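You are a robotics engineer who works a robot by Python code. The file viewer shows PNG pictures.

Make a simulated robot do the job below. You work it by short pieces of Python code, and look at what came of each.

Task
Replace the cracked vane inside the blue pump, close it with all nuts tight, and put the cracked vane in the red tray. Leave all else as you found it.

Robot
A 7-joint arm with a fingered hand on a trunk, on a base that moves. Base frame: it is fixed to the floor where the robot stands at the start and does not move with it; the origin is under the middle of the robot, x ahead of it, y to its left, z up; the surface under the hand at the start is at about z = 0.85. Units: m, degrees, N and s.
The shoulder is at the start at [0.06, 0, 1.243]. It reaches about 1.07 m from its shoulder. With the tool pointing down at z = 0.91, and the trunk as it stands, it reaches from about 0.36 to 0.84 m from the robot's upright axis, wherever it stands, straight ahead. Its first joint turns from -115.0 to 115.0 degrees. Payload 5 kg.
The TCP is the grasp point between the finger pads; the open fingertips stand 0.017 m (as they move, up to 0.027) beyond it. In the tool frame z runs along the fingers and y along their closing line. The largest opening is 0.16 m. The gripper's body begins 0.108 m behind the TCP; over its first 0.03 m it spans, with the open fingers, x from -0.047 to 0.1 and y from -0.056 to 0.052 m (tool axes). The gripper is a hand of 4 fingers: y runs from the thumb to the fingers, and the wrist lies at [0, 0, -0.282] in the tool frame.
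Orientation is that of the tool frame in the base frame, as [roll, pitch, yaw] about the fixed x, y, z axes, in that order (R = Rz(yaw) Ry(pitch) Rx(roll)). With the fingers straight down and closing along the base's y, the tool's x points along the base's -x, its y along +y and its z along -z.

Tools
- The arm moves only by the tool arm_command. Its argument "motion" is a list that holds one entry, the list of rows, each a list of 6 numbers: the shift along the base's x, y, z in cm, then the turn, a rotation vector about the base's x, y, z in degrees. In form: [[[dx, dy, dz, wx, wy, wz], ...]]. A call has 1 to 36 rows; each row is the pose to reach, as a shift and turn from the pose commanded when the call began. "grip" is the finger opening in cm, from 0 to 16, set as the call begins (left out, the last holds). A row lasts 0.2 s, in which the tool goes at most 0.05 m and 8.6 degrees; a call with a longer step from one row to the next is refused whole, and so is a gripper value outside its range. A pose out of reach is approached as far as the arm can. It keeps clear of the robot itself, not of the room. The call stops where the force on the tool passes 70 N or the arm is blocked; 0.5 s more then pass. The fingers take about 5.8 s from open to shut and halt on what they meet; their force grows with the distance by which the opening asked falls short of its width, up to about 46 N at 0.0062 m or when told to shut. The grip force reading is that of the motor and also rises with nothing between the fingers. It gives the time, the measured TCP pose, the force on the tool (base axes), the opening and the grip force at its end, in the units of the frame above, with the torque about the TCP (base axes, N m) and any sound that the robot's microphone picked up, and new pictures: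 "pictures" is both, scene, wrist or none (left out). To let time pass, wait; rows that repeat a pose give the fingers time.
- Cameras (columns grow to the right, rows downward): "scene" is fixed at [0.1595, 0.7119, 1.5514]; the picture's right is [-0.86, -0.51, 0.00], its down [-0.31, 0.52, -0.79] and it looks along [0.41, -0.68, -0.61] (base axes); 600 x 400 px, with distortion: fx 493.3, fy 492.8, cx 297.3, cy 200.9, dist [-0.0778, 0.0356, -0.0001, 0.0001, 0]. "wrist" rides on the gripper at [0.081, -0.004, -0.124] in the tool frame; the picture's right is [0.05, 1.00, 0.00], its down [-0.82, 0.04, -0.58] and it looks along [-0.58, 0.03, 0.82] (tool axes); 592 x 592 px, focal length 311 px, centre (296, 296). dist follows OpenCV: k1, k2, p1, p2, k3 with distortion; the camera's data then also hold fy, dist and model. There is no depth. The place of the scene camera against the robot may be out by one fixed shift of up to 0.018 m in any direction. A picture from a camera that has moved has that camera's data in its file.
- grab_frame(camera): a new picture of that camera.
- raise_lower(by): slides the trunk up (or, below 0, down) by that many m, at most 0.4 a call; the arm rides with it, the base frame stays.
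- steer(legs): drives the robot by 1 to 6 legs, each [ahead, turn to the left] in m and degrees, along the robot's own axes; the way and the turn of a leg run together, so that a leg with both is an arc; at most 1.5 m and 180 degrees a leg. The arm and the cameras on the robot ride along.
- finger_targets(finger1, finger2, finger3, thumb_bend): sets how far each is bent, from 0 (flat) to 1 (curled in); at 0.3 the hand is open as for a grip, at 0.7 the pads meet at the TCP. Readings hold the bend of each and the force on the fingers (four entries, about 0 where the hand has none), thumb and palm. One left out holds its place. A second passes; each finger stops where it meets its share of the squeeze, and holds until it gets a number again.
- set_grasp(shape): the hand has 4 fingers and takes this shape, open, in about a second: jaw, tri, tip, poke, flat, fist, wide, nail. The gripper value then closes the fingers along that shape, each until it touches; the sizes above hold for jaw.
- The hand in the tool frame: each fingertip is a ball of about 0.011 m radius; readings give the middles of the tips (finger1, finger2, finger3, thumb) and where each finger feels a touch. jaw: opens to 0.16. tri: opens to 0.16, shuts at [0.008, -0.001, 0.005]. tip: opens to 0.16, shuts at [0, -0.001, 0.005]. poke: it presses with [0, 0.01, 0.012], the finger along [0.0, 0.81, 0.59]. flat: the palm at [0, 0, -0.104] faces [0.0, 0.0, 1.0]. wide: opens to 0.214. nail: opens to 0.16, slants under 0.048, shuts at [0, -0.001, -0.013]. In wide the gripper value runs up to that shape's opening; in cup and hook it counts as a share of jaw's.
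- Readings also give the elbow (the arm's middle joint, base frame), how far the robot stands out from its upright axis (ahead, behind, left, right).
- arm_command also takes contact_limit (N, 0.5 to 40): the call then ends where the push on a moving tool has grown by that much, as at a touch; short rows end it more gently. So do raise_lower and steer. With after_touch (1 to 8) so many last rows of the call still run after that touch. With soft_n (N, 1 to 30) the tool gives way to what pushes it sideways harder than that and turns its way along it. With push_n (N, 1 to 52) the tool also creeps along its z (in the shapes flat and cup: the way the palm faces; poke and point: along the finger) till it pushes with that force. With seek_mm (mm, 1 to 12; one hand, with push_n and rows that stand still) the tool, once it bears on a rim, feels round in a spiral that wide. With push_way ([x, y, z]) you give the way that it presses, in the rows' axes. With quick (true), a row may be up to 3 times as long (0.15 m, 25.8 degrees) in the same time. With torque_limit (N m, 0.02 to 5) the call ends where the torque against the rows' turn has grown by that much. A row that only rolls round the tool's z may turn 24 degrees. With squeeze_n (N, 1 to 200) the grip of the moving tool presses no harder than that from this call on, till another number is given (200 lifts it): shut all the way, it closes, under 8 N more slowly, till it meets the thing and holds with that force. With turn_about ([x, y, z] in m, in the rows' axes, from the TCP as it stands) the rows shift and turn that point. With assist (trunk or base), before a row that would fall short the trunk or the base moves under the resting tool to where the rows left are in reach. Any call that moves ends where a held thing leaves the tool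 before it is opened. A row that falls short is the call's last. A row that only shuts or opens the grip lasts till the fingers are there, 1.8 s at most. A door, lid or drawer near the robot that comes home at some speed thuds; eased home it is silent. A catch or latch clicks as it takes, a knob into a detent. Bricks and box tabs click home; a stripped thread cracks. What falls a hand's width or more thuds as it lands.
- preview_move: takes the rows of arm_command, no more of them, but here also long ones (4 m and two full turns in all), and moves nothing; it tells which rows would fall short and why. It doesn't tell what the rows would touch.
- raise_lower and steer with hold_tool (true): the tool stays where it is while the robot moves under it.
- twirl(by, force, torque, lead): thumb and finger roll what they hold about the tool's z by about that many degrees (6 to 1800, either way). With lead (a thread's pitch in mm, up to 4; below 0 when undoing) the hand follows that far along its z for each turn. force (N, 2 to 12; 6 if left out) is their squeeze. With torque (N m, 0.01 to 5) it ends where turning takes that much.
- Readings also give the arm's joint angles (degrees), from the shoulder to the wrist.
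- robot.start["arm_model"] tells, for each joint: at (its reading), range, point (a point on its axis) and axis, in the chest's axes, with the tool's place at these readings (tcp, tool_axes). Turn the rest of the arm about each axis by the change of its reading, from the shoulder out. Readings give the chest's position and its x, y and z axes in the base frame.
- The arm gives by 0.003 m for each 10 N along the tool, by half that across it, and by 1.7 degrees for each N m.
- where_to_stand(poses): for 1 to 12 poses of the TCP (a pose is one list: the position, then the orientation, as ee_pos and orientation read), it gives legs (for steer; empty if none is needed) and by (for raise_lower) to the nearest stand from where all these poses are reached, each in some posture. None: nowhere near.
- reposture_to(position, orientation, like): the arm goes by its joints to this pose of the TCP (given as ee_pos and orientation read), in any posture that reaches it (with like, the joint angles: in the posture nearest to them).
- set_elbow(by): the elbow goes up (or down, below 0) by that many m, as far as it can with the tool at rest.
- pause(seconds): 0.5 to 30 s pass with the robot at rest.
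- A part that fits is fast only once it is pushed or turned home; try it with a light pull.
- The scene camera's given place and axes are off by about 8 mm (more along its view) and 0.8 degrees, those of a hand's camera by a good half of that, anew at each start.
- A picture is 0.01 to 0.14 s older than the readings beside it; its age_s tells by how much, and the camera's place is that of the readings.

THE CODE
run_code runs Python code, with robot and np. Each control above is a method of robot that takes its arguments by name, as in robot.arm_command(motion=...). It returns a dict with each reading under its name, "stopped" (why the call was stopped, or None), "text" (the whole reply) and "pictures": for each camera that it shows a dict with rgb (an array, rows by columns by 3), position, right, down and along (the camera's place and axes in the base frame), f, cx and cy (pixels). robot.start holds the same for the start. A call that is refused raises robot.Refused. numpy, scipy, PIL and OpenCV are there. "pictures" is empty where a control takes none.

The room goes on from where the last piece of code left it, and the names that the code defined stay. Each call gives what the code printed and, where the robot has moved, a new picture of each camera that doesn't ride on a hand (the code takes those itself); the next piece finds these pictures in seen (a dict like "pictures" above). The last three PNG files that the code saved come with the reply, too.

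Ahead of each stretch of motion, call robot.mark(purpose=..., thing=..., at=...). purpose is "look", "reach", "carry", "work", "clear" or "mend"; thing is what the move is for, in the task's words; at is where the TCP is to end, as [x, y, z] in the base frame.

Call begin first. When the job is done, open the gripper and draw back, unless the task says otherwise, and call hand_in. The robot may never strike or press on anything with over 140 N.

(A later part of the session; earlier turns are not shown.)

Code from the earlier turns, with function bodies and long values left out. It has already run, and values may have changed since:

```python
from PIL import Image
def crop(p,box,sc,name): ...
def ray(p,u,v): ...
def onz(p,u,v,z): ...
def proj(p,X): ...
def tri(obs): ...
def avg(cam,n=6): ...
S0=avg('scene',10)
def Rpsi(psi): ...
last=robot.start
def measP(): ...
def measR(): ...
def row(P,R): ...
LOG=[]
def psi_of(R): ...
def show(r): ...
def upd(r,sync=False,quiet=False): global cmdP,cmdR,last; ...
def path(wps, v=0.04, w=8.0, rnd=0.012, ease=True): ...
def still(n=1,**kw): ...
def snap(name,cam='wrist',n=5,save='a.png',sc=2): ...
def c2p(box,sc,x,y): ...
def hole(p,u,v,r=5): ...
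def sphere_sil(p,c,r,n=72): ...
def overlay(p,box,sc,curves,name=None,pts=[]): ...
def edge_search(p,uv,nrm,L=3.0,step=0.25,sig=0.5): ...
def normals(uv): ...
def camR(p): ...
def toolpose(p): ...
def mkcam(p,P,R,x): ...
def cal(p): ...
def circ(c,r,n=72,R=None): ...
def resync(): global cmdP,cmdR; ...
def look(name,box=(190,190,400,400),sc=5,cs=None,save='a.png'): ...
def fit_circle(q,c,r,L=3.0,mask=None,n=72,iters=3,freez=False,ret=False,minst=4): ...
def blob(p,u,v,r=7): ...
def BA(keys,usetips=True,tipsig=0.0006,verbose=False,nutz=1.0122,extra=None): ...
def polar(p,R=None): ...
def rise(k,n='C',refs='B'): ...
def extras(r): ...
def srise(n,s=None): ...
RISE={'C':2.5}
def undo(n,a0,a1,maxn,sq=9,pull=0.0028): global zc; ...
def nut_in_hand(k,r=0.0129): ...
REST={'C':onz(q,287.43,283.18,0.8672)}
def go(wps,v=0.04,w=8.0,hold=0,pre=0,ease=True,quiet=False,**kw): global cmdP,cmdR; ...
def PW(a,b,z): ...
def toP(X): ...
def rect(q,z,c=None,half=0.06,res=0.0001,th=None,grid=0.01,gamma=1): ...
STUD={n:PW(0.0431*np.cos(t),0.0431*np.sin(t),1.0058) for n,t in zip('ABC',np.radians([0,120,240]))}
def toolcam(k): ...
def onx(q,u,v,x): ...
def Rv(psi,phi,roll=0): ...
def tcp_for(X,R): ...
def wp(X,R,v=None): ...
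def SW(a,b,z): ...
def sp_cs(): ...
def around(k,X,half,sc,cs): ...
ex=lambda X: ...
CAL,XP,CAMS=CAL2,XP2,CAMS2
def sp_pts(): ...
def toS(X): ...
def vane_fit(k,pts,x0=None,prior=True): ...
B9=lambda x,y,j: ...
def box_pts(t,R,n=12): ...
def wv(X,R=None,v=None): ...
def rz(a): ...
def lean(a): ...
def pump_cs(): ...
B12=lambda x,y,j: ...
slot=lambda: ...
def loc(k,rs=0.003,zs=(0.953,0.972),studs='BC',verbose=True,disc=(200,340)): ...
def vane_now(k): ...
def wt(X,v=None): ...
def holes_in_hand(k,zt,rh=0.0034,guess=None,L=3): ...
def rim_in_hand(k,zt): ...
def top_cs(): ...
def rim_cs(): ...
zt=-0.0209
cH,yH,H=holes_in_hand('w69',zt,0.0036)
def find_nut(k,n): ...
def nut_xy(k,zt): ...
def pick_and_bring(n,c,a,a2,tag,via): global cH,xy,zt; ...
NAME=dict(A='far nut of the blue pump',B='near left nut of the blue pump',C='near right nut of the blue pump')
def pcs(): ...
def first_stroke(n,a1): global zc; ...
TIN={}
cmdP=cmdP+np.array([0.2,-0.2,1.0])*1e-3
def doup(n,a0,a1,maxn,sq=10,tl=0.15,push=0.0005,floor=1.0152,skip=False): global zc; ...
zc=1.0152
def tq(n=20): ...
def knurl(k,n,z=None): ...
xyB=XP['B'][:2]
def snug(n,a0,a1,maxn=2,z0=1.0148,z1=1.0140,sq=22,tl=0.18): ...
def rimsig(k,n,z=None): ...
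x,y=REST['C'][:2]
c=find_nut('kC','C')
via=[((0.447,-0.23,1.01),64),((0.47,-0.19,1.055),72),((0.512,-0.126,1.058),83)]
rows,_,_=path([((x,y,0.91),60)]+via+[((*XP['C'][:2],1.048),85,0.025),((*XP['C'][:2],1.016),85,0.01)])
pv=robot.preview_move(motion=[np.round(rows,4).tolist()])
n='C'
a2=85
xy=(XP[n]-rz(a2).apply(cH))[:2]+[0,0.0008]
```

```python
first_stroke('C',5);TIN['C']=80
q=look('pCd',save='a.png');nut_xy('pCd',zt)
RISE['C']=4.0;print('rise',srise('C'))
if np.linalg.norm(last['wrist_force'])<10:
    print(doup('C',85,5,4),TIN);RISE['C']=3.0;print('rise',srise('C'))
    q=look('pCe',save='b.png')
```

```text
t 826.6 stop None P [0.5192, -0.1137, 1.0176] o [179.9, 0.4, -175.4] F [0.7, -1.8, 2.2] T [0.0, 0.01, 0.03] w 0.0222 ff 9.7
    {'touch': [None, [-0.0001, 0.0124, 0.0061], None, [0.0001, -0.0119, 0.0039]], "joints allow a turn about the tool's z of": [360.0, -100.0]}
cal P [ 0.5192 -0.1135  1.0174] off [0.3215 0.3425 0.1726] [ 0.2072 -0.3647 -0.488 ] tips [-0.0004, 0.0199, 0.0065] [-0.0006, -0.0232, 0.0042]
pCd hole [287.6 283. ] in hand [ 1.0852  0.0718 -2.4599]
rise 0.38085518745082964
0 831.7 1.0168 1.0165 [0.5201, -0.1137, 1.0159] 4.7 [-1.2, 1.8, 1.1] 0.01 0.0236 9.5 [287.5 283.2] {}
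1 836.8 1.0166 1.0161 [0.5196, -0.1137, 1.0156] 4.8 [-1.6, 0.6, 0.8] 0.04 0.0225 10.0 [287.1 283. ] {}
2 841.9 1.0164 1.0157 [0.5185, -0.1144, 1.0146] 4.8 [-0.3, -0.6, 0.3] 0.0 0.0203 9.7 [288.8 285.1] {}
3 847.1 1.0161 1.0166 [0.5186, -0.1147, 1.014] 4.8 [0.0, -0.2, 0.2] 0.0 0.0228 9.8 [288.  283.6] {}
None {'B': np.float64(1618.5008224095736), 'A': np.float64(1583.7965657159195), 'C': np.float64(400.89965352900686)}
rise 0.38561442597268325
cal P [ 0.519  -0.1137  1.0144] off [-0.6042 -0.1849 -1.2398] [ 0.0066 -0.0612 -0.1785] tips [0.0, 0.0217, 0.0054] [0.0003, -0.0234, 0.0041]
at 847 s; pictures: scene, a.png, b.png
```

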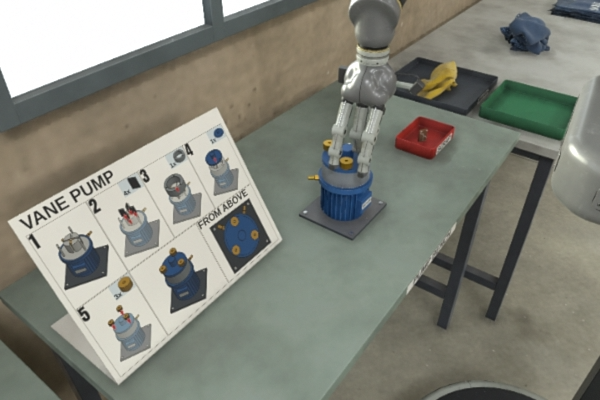

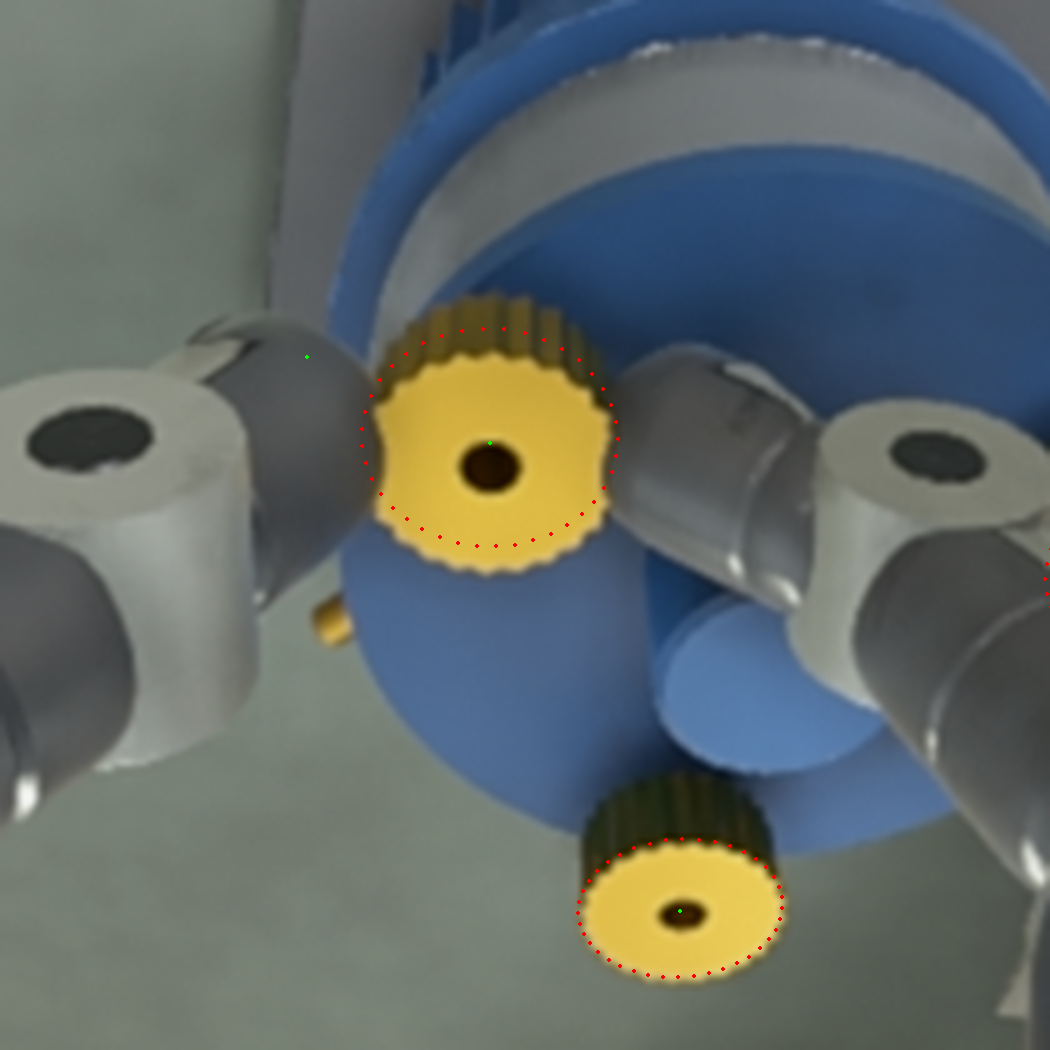

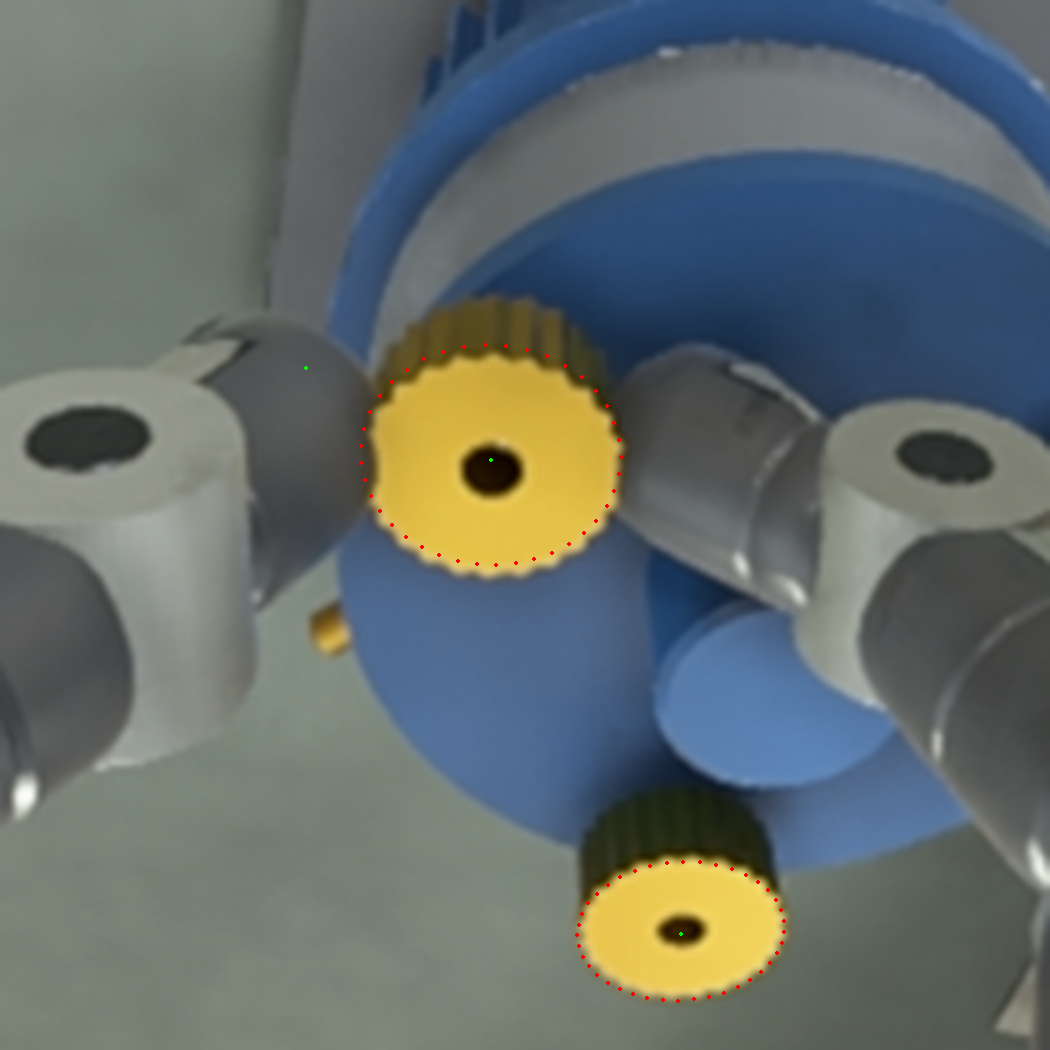

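```python
def doup2(n,a0,a1,maxn,sq=10,tl=0.15,push=0.0005):
    global zc
    xy=XP[n][:2]
    for i in range(maxn):
        r=go([((*xy,zc),a0)],w=22,pre=1,grip=3.5,quiet=True)
        if r['stopped'] or np.linalg.norm(r['wrist_force'])>4: show(r);return 'odd'
        z0=last['ee_pos'][2];RISE[n]=(1510-TIN[n])/360;ri=srise(n)
        r=go([((*xy,zc-push),a1)],w=20,pre=1,grip=0,squeeze_n=sq,torque_limit=tl,quiet=True)
        print(i,r['t'],'TIN',round(TIN[n]),'rise',round(ri,2),round(zc,4),z0,r['ee_pos'],r['wrist_force'],r['wrist_torque'][2],r['gripper_width'],r['finger_force'],extras(r))
        TIN[n]+=a0-psi_of(measR());zm=min(z0,r['ee_pos'][2])
        zc=float(np.clip(zc+np.clip(0.5*(1.0148-zm),-0.00025,0.0008),1.0150,1.0170))
        if r['stopped'] or r['gripper_width']<0.015: show(r);return 'stop'
zc=1.0163
print(doup2('C',85,5,13),TIN)
q=look('pCf',save='b.png')
```

```text
0 852.2 TIN 401 rise 3.7 1.0163 1.0161 [0.5196, -0.1151, 1.0159] [0.5, -1.1, 0.3] 0.02 0.0201 9.7 {}
1 857.2 TIN 481 rise 3.13 1.016 1.0137 [0.5191, -0.1131, 1.0139] [-1.1, -0.1, 0.3] 0.02 0.0202 10.0 {}
2 862.1 TIN 561 rise 2.88 1.0166 1.0164 [0.5202, -0.1139, 1.014] [-1.8, -0.9, 0.0] 0.0 0.0205 10.0 {}
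3 867.6 TIN 642 rise 2.46 1.017 1.0169 [0.5173, -0.1141, 1.0154] [1.3, 1.5, 0.8] 0.05 0.0198 10.6 {}
4 873.3 TIN 722 rise 2.36 1.0167 1.0165 [0.5195, -0.1149, 1.014] [1.9, 1.8, -0.5] 0.05 0.0229 9.9 {}
5 878.4 TIN 802 rise 2.14 1.017 1.0166 [0.5198, -0.1133, 1.0166] [2.5, 1.1, 0.4] 0.01 0.0218 10.0 {}
6 883.5 TIN 882 rise 2.07 1.0167 1.0153 [0.518, -0.1131, 1.0137] [1.0, 1.5, 0.7] 0.02 0.0236 9.6 {}
7 888.5 TIN 963 rise 1.81 1.017 1.0151 [0.5186, -0.1143, 1.017] [-1.8, -1.2, -0.2] 0.03 0.0205 10.0 {}
8 894.3 TIN 1043 rise 1.63 1.0168 1.0175 [0.5192, -0.1132, 1.0165] [-0.1, -1.4, -3.1] 0.02 0.0202 10.1 {}
9 900.2 TIN 1123 rise 1.37 1.0166 1.0166 [0.5189, -0.1138, 1.015] [-1.0, -0.5, 0.8] 0.02 0.0213 10.1 {}
10 905.3 TIN 1203 rise 1.16 1.0165 1.0155 [0.5202, -0.1135, 1.0154] [1.8, -2.4, 0.6] 0.04 0.0215 10.4 {}
11 910.4 TIN 1284 rise 0.58 1.0162 1.0148 [0.5199, -0.1158, 1.0141] [0.3, 0.0, -0.2] -0.02 0.0208 10.2 {}
12 915.5 TIN 1364 rise 0.28 1.0166 1.0152 [0.5185, -0.1141, 1.0141] [0.5, -2.7, -0.2] 0.01 0.0199 10.0 {}
None {'B': np.float64(1618.5008224095736), 'A': np.float64(1583.7965657159195), 'C': np.float64(1444.0991349160597)}
cal P [ 0.5186 -0.1144  1.0137] off [-0.9596 -0.888  -2.3947] [ 0.1973 -0.1936 -0.1911] tips [0.0, 0.0214, 0.006] [0.0, -0.0229, 0.0039]
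at 916 s; pictures: scene, b.png
```

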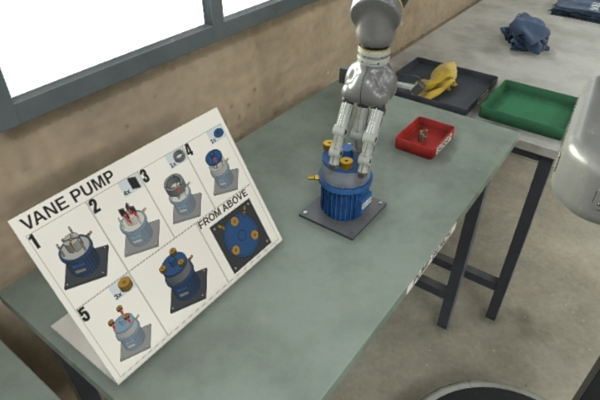

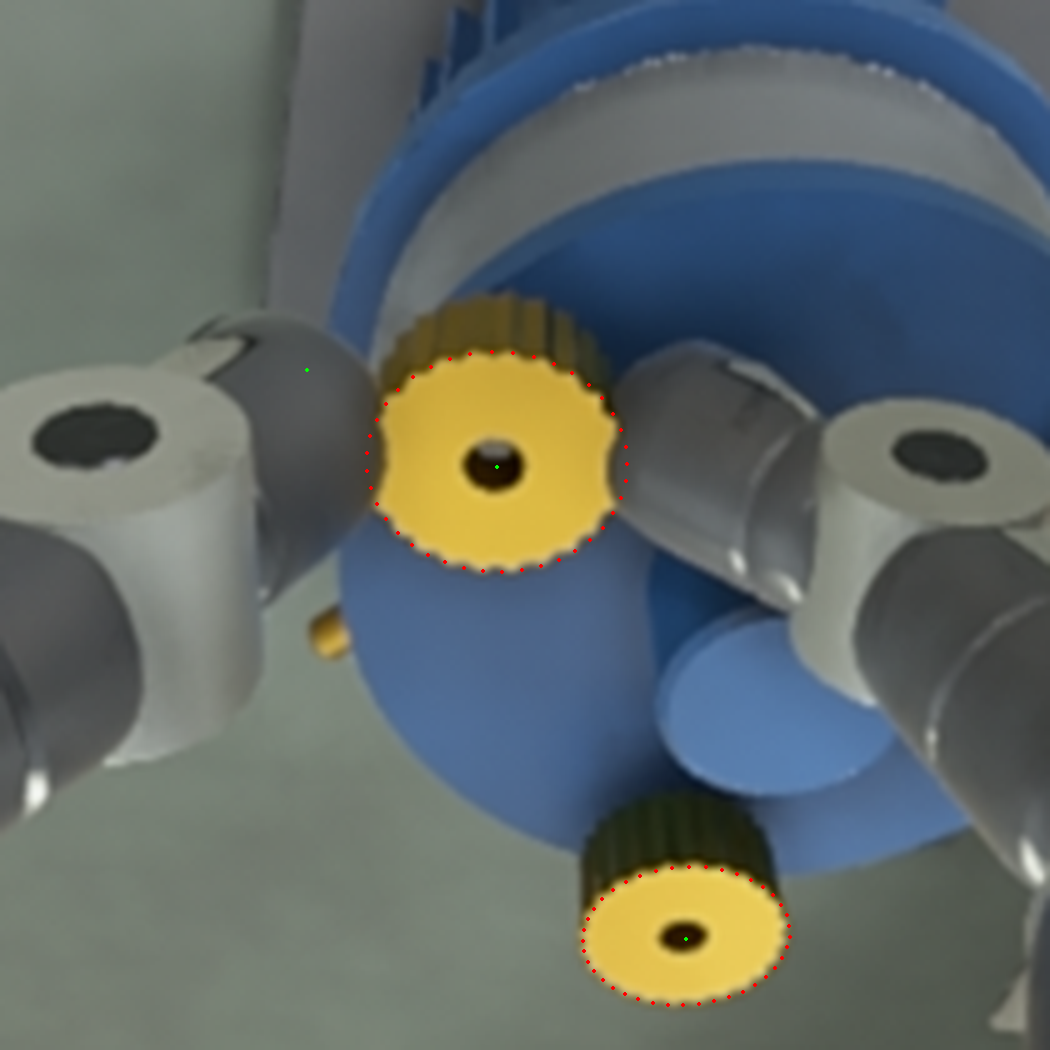

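```python
for l in LOG:
    if 776<l['t']<830 or l['t']>905 or 670<l['t']<686: print(l['t'],l['bend'],l['finger_force'],l['fingertips'][0],l['fingertips'][2])
```

```text
672.0 [0.23, 0.65, 0.25, 0.65] 9.8 [0.0293, 0.1005, 0.003] [-0.0306, 0.0976, 0.0045]
674.7 [0.02, 0.61, 0.02, 0.61] 0.0 [0.0295, 0.1238, -0.0145] [-0.0306, 0.1252, -0.0153]
677.3 [0.26, 0.66, 0.27, 0.64] 10.6 [0.0297, 0.095, 0.0041] [-0.0301, 0.0946, 0.0038]
679.6 [0.02, 0.61, 0.01, 0.61] 0.1 [0.0302, 0.1247, -0.0143] [-0.0296, 0.1249, -0.015]
682.8 [0.27, 0.66, 0.26, 0.64] 22.1 [0.0302, 0.0951, 0.0051] [-0.0292, 0.0945, 0.0035]
685.1 [0.02, 0.59, 0.01, 0.59] 0.0 [0.0304, 0.1237, -0.0139] [-0.03, 0.1253, -0.0143]
777.7 [0.01, 0.61, 0.02, 0.61] 0.1 [0.0301, 0.1249, -0.015] [-0.0304, 0.1233, -0.0151]
780.3 [0.24, 0.65, 0.25, 0.64] 9.9 [0.0298, 0.0978, 0.0039] [-0.0308, 0.0968, 0.0027]
783.1 [0.02, 0.61, 0.01, 0.62] 0.0 [0.03, 0.1235, -0.0132] [-0.0298, 0.125, -0.0148]
787.5 [0.26, 0.65, 0.17, 0.65] 21.7 [0.0292, 0.0946, 0.005] [-0.0298, 0.104, -0.0001]
790.2 [0.02, 0.61, 0.02, 0.61] 0.1 [0.0302, 0.1214, -0.0134] [-0.0299, 0.1238, -0.0139]
794.6 [0.27, 0.65, 0.27, 0.65] 22.3 [0.0294, 0.0957, 0.0037] [-0.0297, 0.0947, 0.0043]
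796.8 [0.01, 0.61, 0.03, 0.61] 0.0 [0.0301, 0.1258, -0.0143] [-0.0306, 0.122, -0.0124]
800.1 [0.18, 0.66, 0.18, 0.64] 22.7 [0.0296, 0.1037, 0.0018] [-0.0291, 0.1023, 0.0019]
802.3 [0.02, 0.61, 0.03, 0.61] 0.1 [0.0298, 0.1241, -0.0146] [-0.0304, 0.1216, -0.0115]
809.2 [0.27, 0.66, 0.18, 0.64] 37.5 [0.0306, 0.0942, 0.0053] [-0.0299, 0.103, 0.0031]
812.1 [0.01, 0.59, 0.01, 0.59] 0.0 [0.0296, 0.1258, -0.015] [-0.0297, 0.1249, -0.0154]
816.0 [0.01, 0.59, 0.01, 0.59] 0.0 [0.0296, 0.1258, -0.015] [-0.0297, 0.1249, -0.0154]
817.1 [0.01, 0.59, 0.01, 0.59] 0.1 [0.0296, 0.1258, -0.015] [-0.0297, 0.1249, -0.0154]
819.0 [0.11, 0.65, 0.11, 0.64] 10.4 [0.0295, 0.114, -0.0061] [-0.0298, 0.114, -0.0062]
821.9 [0.27, 0.65, 0.27, 0.64] 10.0 [0.029, 0.0938, 0.0045] [-0.0301, 0.0952, 0.0056]
824.9 [0.27, 0.65, 0.27, 0.64] 10.1 [0.029, 0.0938, 0.0045] [-0.0301, 0.0952, 0.0056]
826.6 [0.27, 0.65, 0.27, 0.64] 9.7 [0.029, 0.0938, 0.0045] [-0.0301, 0.0952, 0.0056]
829.1 [0.03, 0.61, 0.01, 0.61] 0.0 [0.0298, 0.122, -0.0124] [-0.0295, 0.1246, -0.0149]
905.3 [0.24, 0.65, 0.23, 0.65] 10.4 [0.0304, 0.0983, 0.004] [-0.0296, 0.0988, 0.003]
907.7 [0.01, 0.61, 0.03, 0.62] 0.0 [0.0301, 0.1249, -0.0157] [-0.0304, 0.1216, -0.0117]
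910.4 [0.27, 0.65, 0.22, 0.65] 10.2 [0.0301, 0.095, 0.0034] [-0.0301, 0.1006, 0.0031]
912.9 [0.01, 0.61, 0.01, 0.62] 0.1 [0.0297, 0.1256, -0.0153] [-0.0297, 0.125, -0.0153]
915.5 [0.24, 0.65, 0.27, 0.65] 10.0 [0.0302, 0.0979, 0.0035] [-0.0296, 0.0946, 0.005]
at 916 s; pictures: none, as the robot has not moved
```

```python
xyC=XP['C'][:2]
r=go([((*xyC,1.0160),85)],w=22,pre=1,grip=3.5)
RISE['C']=0.1;print('rise',srise('C',avg('scene',16)))
assert not r['stopped'] and np.linalg.norm(r['wrist_force'])<4
z1=max(1.0160+min(0,1.0136-last['ee_pos'][2]),1.0142)
r=go([((*xyC,z1),85,0.0006),((*xyC,z1),5)],w=5.5,pre=1,grip=0,squeeze_n=38,torque_limit=0.28)
q=look('pCg',save='b.png');rimsig('pCg','C');print(psi_of(measR()),z1)
```

```text
t 918.1 stop None P [0.5168, -0.1134, 1.0146] o [179.9, 0.3, -94.9] F [-0.2, -0.3, -0.6] T [0.06, -0.04, 0.0] w 0.0337 ff 0.1
    {"joints allow a turn about the tool's z of": [360.0, -20.0]}
rise -0.0408043489136844
t 923.0 stop None P [0.5201, -0.1139, 1.0144] o [179.8, 0.1, -175.2] F [2.8, 1.5, 0.6] T [0.1, 0.01, -0.02] w 0.0212 ff 37.9
    {'touch': [None, [0.002, 0.0129, 0.0055], None, [-0.001, -0.0137, 0.0032]], "joints allow a turn about the tool's z of": [360.0, -100.0]}
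cal P [ 0.5199 -0.1139  1.0136] off [ 0.3334 -0.3295 -1.4332] [ 0.173  -0.0001 -0.2136] tips [0.0001, 0.0201, 0.0062] [0.0, -0.0221, 0.0024]
pCg {'far': {22: (430, 22), 24: (624, 12), 26: (439, 4), 28: (110, -7), 30: (43, -149)}, 'near': {22: (332, 22), 24: (548, 16), 26: (430, 10), 28: (133, 4), 30: (29, 178)}}
4.800324791207775 1.0150000000000001
at 923 s; pictures: scene, b.png
```

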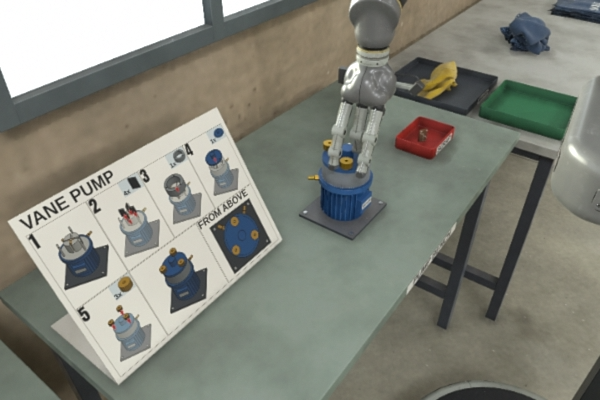

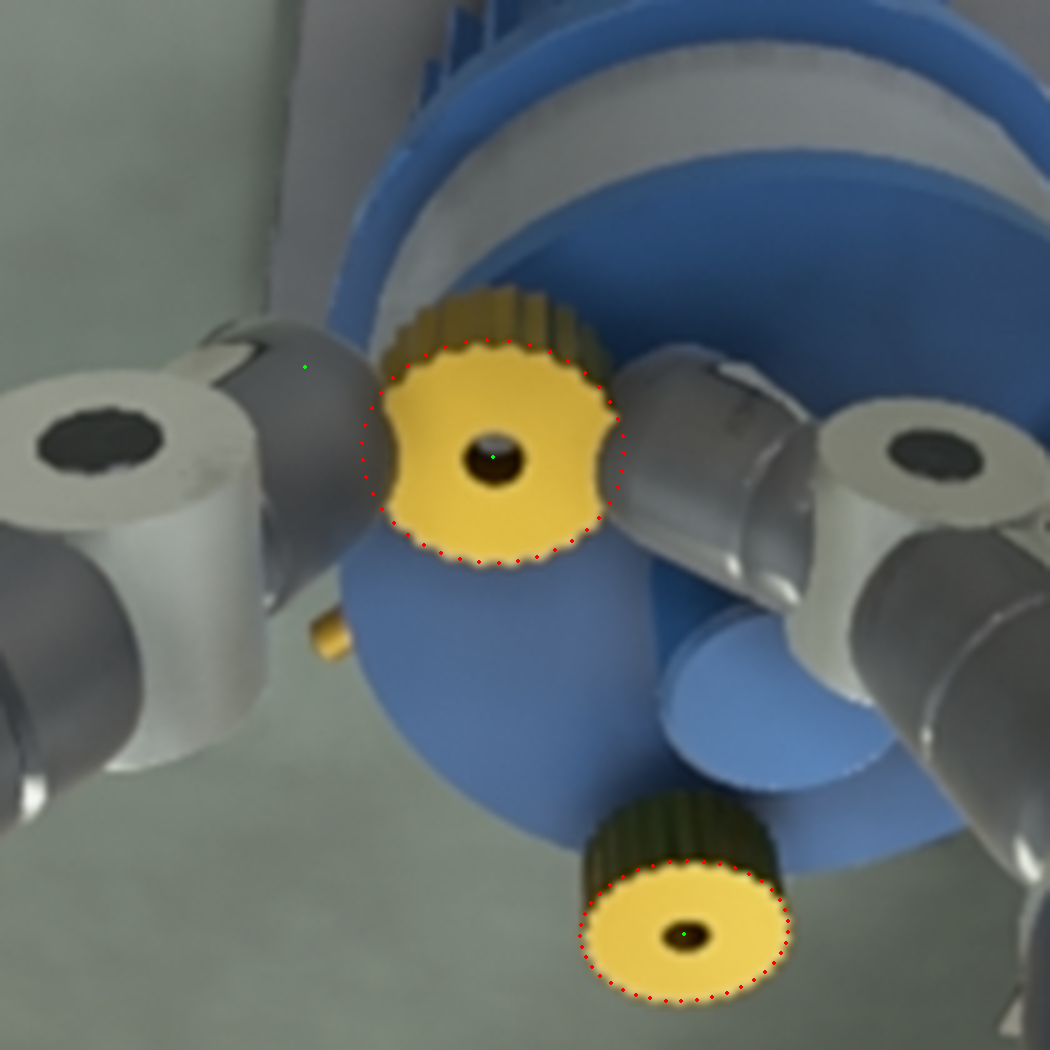

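```python
TIN['C']+=80
r=go([((*xyC,1.0158),85)],w=22,pre=1,grip=3.5)
RISE['C']=-0.1;print('rise',srise('C',avg('scene',16)))
assert not r['stopped'] and np.linalg.norm(r['wrist_force'])<4
z1=max(1.0158+min(0,1.0132-last['ee_pos'][2]),1.0140)
r=go([((*xyC,z1),85,0.0006),((*xyC,z1),5)],w=5.5,pre=1,grip=0,squeeze_n=38,torque_limit=0.27)
q=look('pCh',save='b.png');rimsig('pCh','C');print(psi_of(measR()),z1)
```

```text
t 925.7 stop None P [0.5191, -0.113, 1.0149] o [-179.8, 0.2, -94.9] F [-0.6, 0.8, -0.6] T [0.01, 0.01, -0.03] w 0.0355 ff 0.1
    {"joints allow a turn about the tool's z of": [360.0, -20.0]}
rise -0.05428978227432992
t 931.6 stop stopped in row 20: the torque grew by the amount asked; the commanded pose is now the measured one P [0.5186, -0.1146, 1.0128] o [179.7, 0.2, -172.5] F [-0.1, -0.2, 0.7] T [0.06, 0.03, 0.2] w 0.0205 ff 37.7
    {'touch': [None, [-0.0007, 0.0126, 0.0051], None, [0.0005, -0.0126, 0.003]], "joints allow a turn about the tool's z of": [360.0, -100.0], 'stopped in row 20': 'the torque grew by the amount asked; the commanded pose is now the measured one'}
cal P [ 0.5196 -0.1141  1.0132] off [1.0364 0.4781 0.3922] [0.0462 0.0244 0.0129] tips [0.0, 0.0191, 0.0053] [0.0003, -0.021, 0.0025]
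pCh {'far': {22: (434, 55), 24: (636, 40), 26: (445, 24), 28: (94, 5), 30: (62, -172)}, 'near': {22: (336, 55), 24: (613, 45), 26: (516, 33), 28: (196, 21), 30: (8, -44)}}
7.500972887944017 1.0141000000000002
at 932 s; pictures: scene, b.png
```

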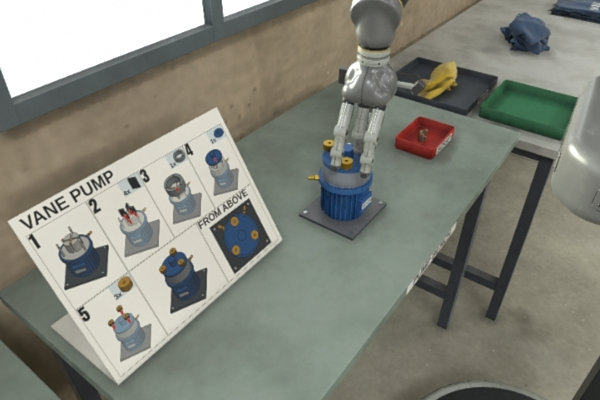

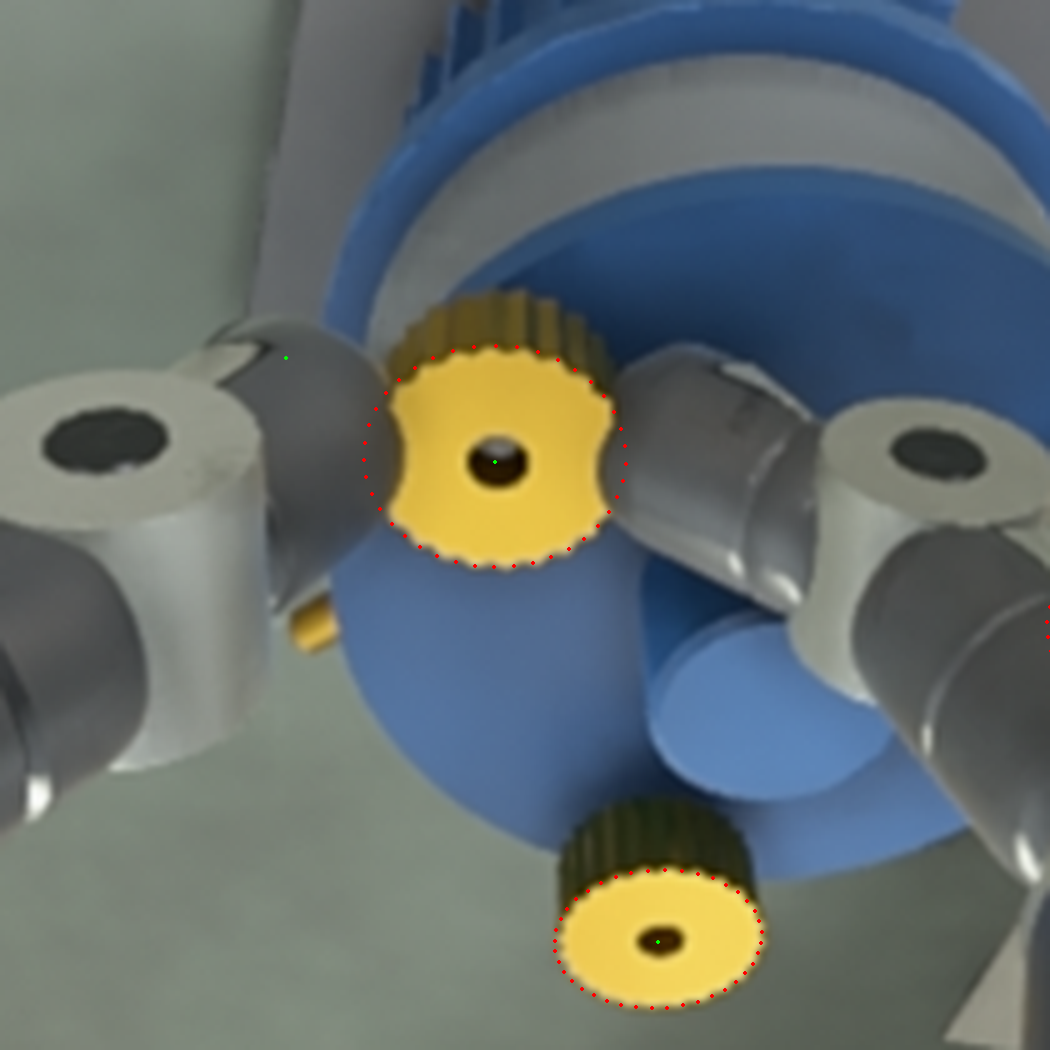

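```python
robot.mark(purpose='clear',thing=NAME['C'],at=[*xyC,1.044])
r=go([((*xyC,1.017),None,0.002),((*xyC,1.03),None,0.012),((*xyC,1.044),5,0.02)],pre=2,grip=4.3)
assert not r['stopped'] and np.linalg.norm(r['wrist_force'])<4
robot.mark(purpose='reach',thing=NAME['B'],at=[*xyB,1.0145])
r=go([((*xyB,1.045),-35),((*xyB,1.034),-35,0.01)])
q=look('fB0',save='a.png')
assert np.linalg.norm(q['P'][:2]-xyB)<0.004 and last['gripper_width']>0.04
r=go([((*xyB,1.0145),-35,0.007)])
q=look('fB1',save='b.png');rimsig('fB1','B')
```

```text
t 934.4 stop None P [0.5189, -0.1135, 1.0452] o [-179.9, -0.1, -175.3] F [0.2, -0.3, -0.4] T [0.0, -0.02, 0.0] w 0.0432 ff 0.1
    {"joints allow a turn about the tool's z of": [360.0, -100.0]}
t 936.2 stop None P [0.5255, -0.0396, 1.0342] o [-179.7, 0.0, 144.8] F [-1.0, 1.1, -0.4] T [0.0, -0.02, -0.03] w 0.0432 ff 0.1
    {"joints allow a turn about the tool's z of": [320.0, -150.0]}
cal P [ 0.5256 -0.0392  1.0342] off [0.0579 0.548  0.2094] [-0.2025  0.1969 -0.1744] tips [0.0, 0.0329, 0.0071] [0.0002, -0.0341, 0.003]
t 937.3 stop None P [0.5246, -0.039, 1.0153] o [-179.7, -0.2, 144.9] F [0.6, 0.0, -0.3] T [0.0, 0.0, -0.02] w 0.0432 ff 0.1
    {"joints allow a turn about the tool's z of": [310.0, -150.0]}
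cal P [ 0.5251 -0.0389  1.0158] off [-0.5202  0.7945  1.31  ] [-0.1468  0.2441 -0.1138] tips [0.0, 0.0329, 0.0071] [0.0002, -0.0341, 0.003]
fB1 {'far': {22: (452, 120), 24: (585, -160), 26: (365, -82), 28: (42, 4), 30: (70, -105)}, 'near': {22: (238, 142), 24: (420, -149), 26: (307, -79), 28: (58, -1), 30: (51, -125)}}
at 937 s; pictures: scene, a.png, b.png
```

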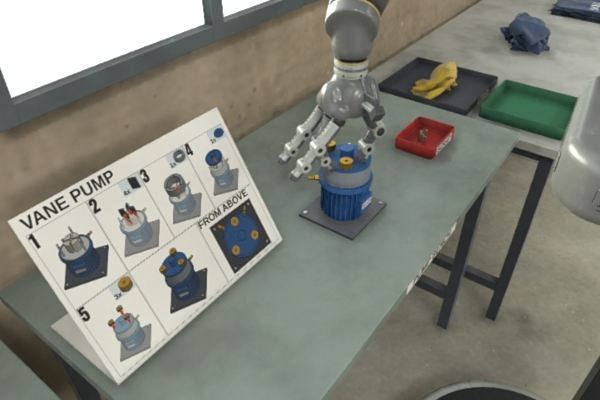

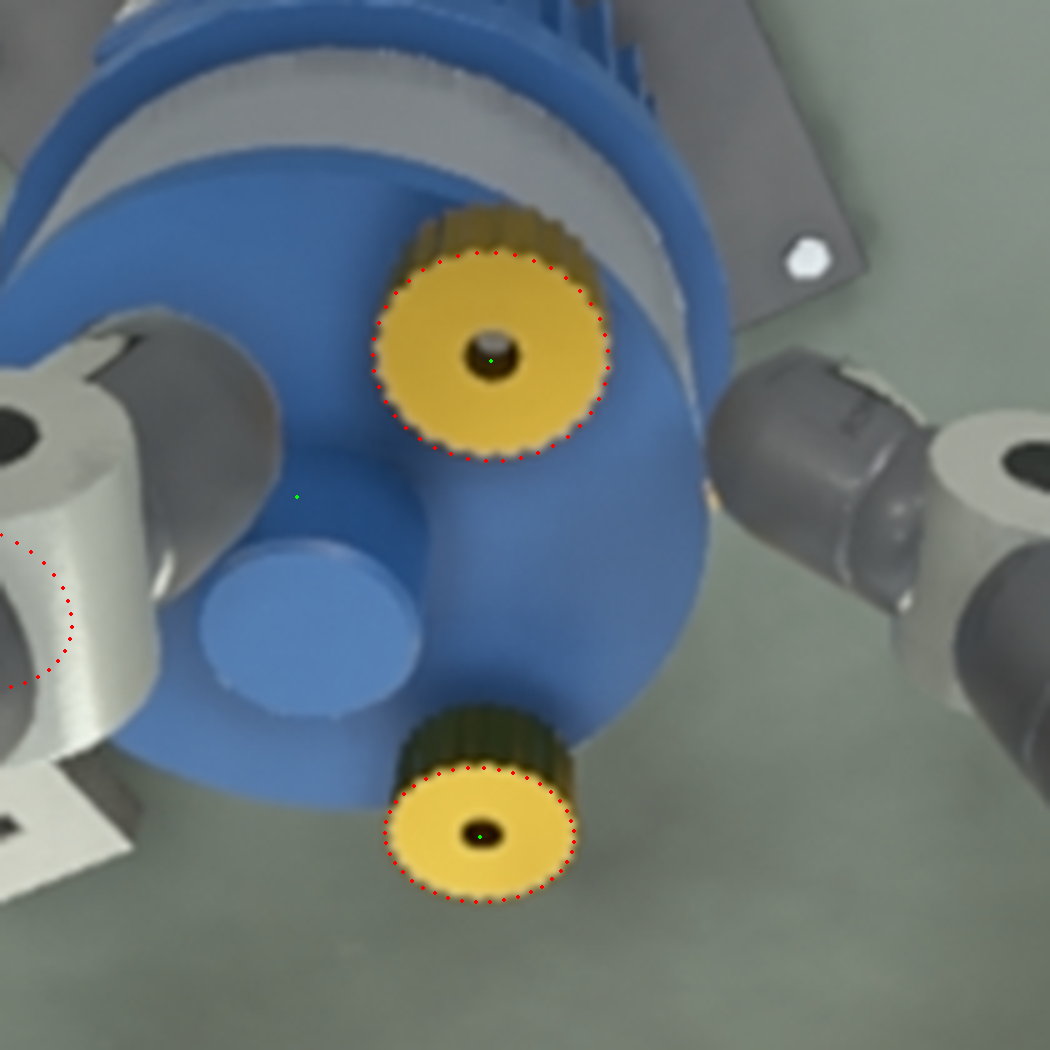

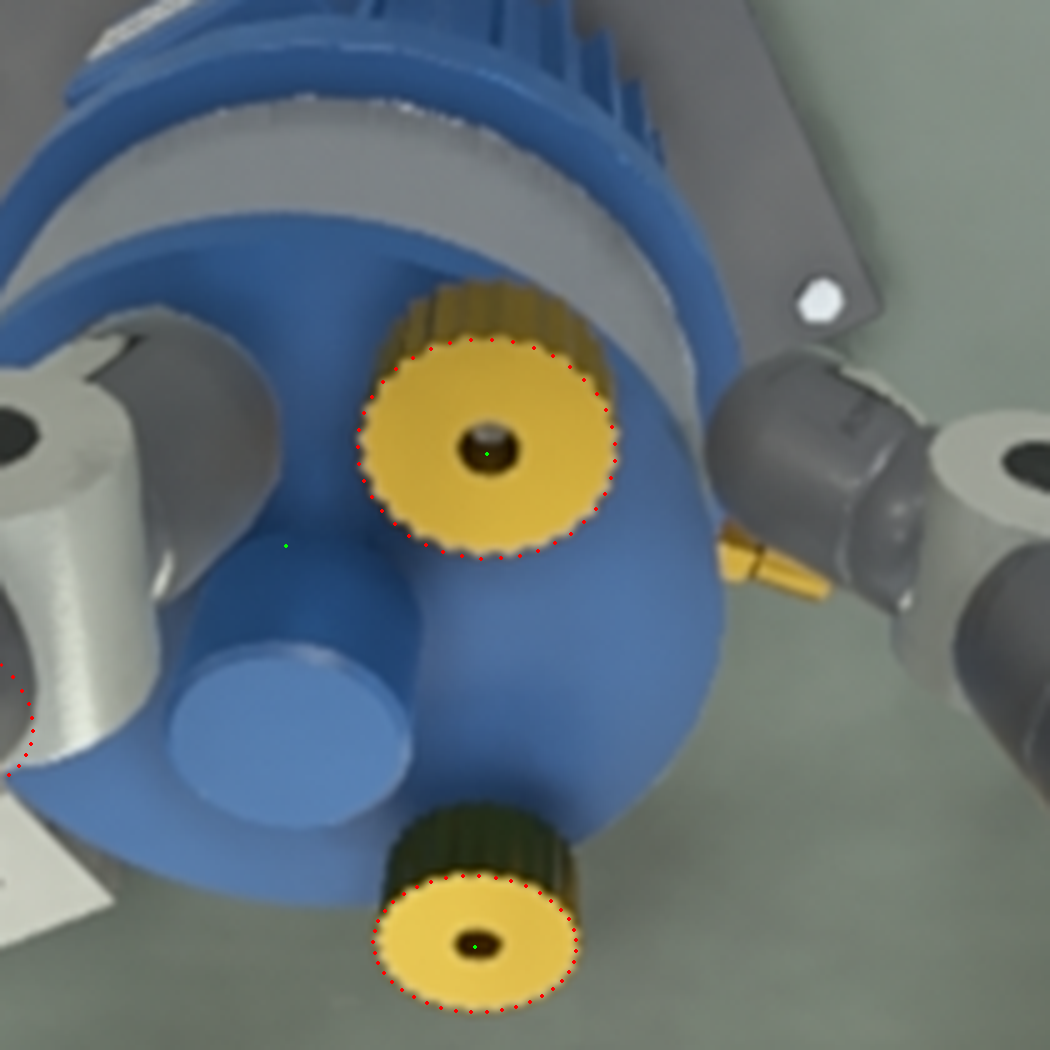

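```python
robot.mark(purpose='work',thing=NAME['B'],at=[*xyB,1.013])
z1=1.0128
r=go([((*xyB,z1),-35,0.0005),((*xyB,z1),-85)],w=5.5,pre=2,grip=0,squeeze_n=38,torque_limit=0.26)
q=look('fB2',save='b.png');rimsig('fB2','B');print(psi_of(measR()))
```

```text
t 942.2 stop stopped in row 13: the torque grew by the amount asked; the commanded pose is now the measured one P [0.5259, -0.0408, 1.0143] o [179.9, -0.2, 114.3] F [0.1, -0.1, 0.2] T [0.06, -0.05, 0.18] w 0.0209 ff 37.8
    {'touch': [None, [-0.0003, 0.012, 0.0048], None, [-0.0004, -0.0129, 0.003]], "joints allow a turn about the tool's z of": [280.0, -180.0], 'stopped in row 13': 'the torque grew by the amount asked; the commanded pose is now the measured one'}
cal P [ 0.5265 -0.0397  1.0141] off [ 0.5695  1.0715 -0.2418] [0.0042 0.0054 0.0427] tips [0.0, 0.0188, 0.0049] [-0.0004, -0.0218, 0.0033]
fB2 {'far': {22: (402, 3), 24: (508, 131), 26: (337, -99), 28: (82, 20), 30: (38, 18)}, 'near': {22: (132, -14), 24: (202, 133), 26: (159, -85), 28: (44, 64), 30: (22, -8)}}
-65.7001573012675
at 942 s; pictures: scene, b.png
```

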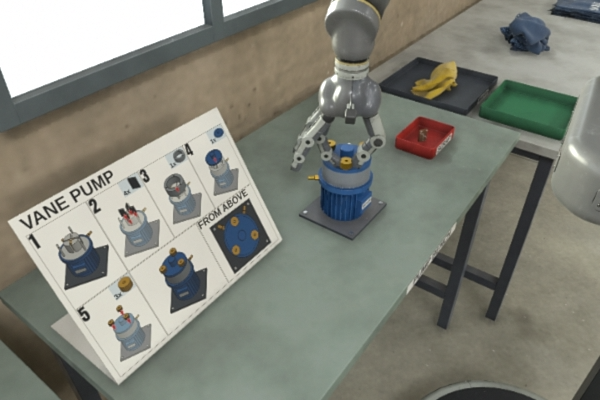

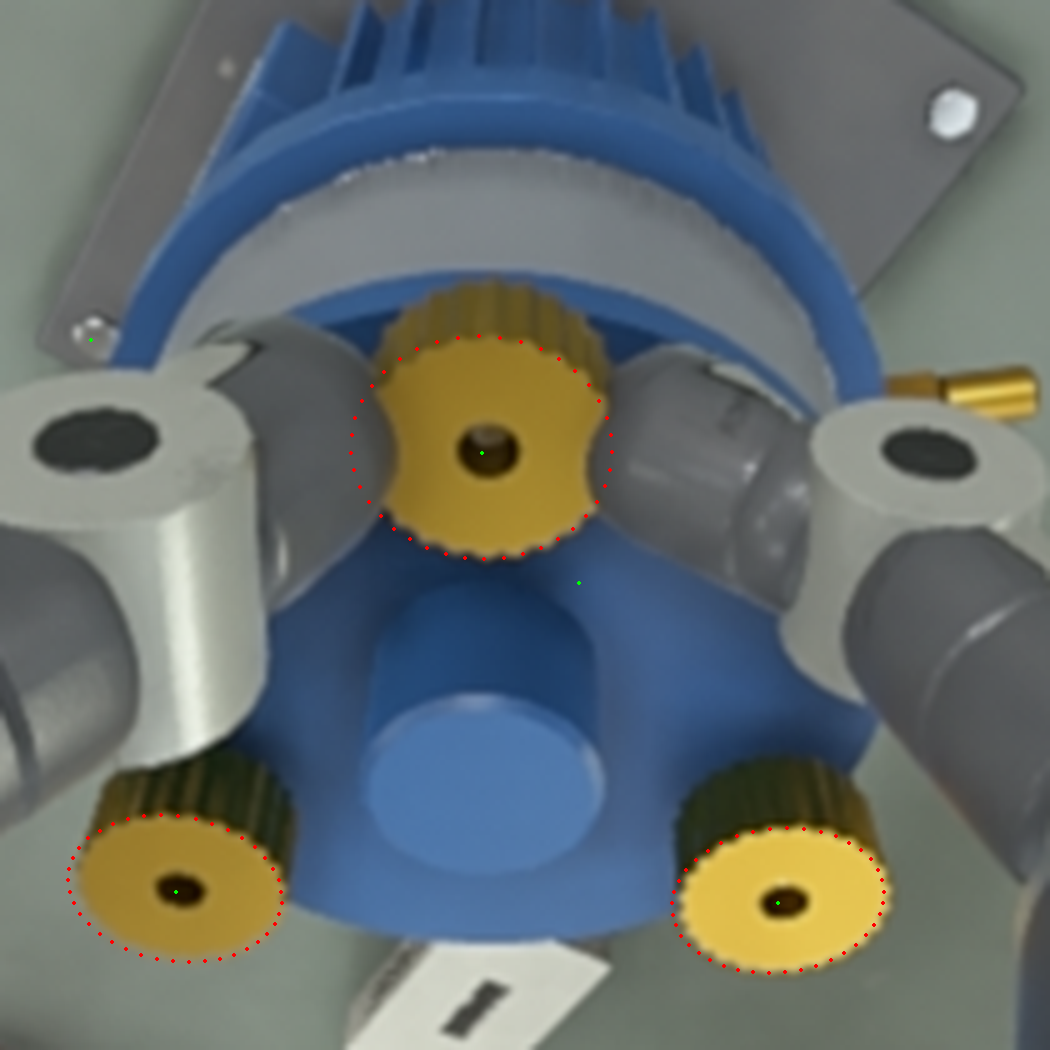

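```python
end=[0.43,-0.11,1.16]
robot.mark(purpose='clear',thing='blue pump',at=end)
r=go([((*xyB,1.017),None,0.002),((*xyB,1.03),None,0.012),((*xyB,1.07),None,0.025),(end,-55,0.035)],pre=2,grip=9.0)
s=avg('scene',24)
for n in 'ABC': RISE[n]=0;print(n,round(srise(n,s),2))
print(r['text'])
im=np.vstack([S0['rgb'],s['rgb']]);Image.fromarray(im).resize((1200,1600),Image.LANCZOS).save('a.png')
snap('wend',save='b.png')
bx=(280,95,480,245);Image.fromarray(np.hstack([S0['rgb'][bx[1]:bx[3],bx[0]:bx[2]],s['rgb'][bx[1]:bx[3],bx[0]:bx[2]]])).resize((1800,675),Image.LANCZOS).save('c.png')
```

```text
t 946.3 stop None P [0.4297, -0.1083, 1.1581] o [-179.8, 0.0, 124.7] F [0.1, -0.3, 0.4] T [0.03, 0.0, 0.03] w 0.0891 ff 0.0
    {"joints allow a turn about the tool's z of": [240.0, -150.0]}
A -0.04
B -0.08
C -0.11
t: 946.3
ee_pos: [0.4297, -0.1083, 1.1581]
orientation: [-179.8, 0.0, 124.7]
wrist_force: [0.1, -0.3, 0.4]
wrist_torque: [0.03, 0.0, 0.03]
gripper_width: 0.0891
finger_force: 0.0
shape: tip
bend: [0.02, 0.48, 0.09, 0.48]
finger forces: [0.0, 0.1, 0.0, 0.1, 0.0, 0.0]
fingertips: [[0.0296, 0.1224, -0.0134], [-0.0005, 0.0543, 0.007], [-0.0297, 0.1144, -0.0056], [-0.0008, -0.0572, 0.0048]]
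joint angles: [46.9, 15.4, 33.2, 131.7, -25.3, 42.3, -48.7]
elbow: [0.1698, -0.0853, 1.7348]
joints allow a turn about the tool's z of: [240.0, -150.0]
trunk travel left (down, up): [-0.98, 0.01]
robot x, y, heading: [-0.0005, 0.0013, -0.0]
stands out: [0.559, 0.302, 0.345, 0.345]
chest position: [0.0009, 0.0003, 1.3699]
chest axes: [[1.0, 0.0001, -0.0001], [-0.0001, 1.0, -0.0001], [0.0001, 0.0001, 1.0]]
at 946 s; pictures: scene, a.png, b.png, c.png
```

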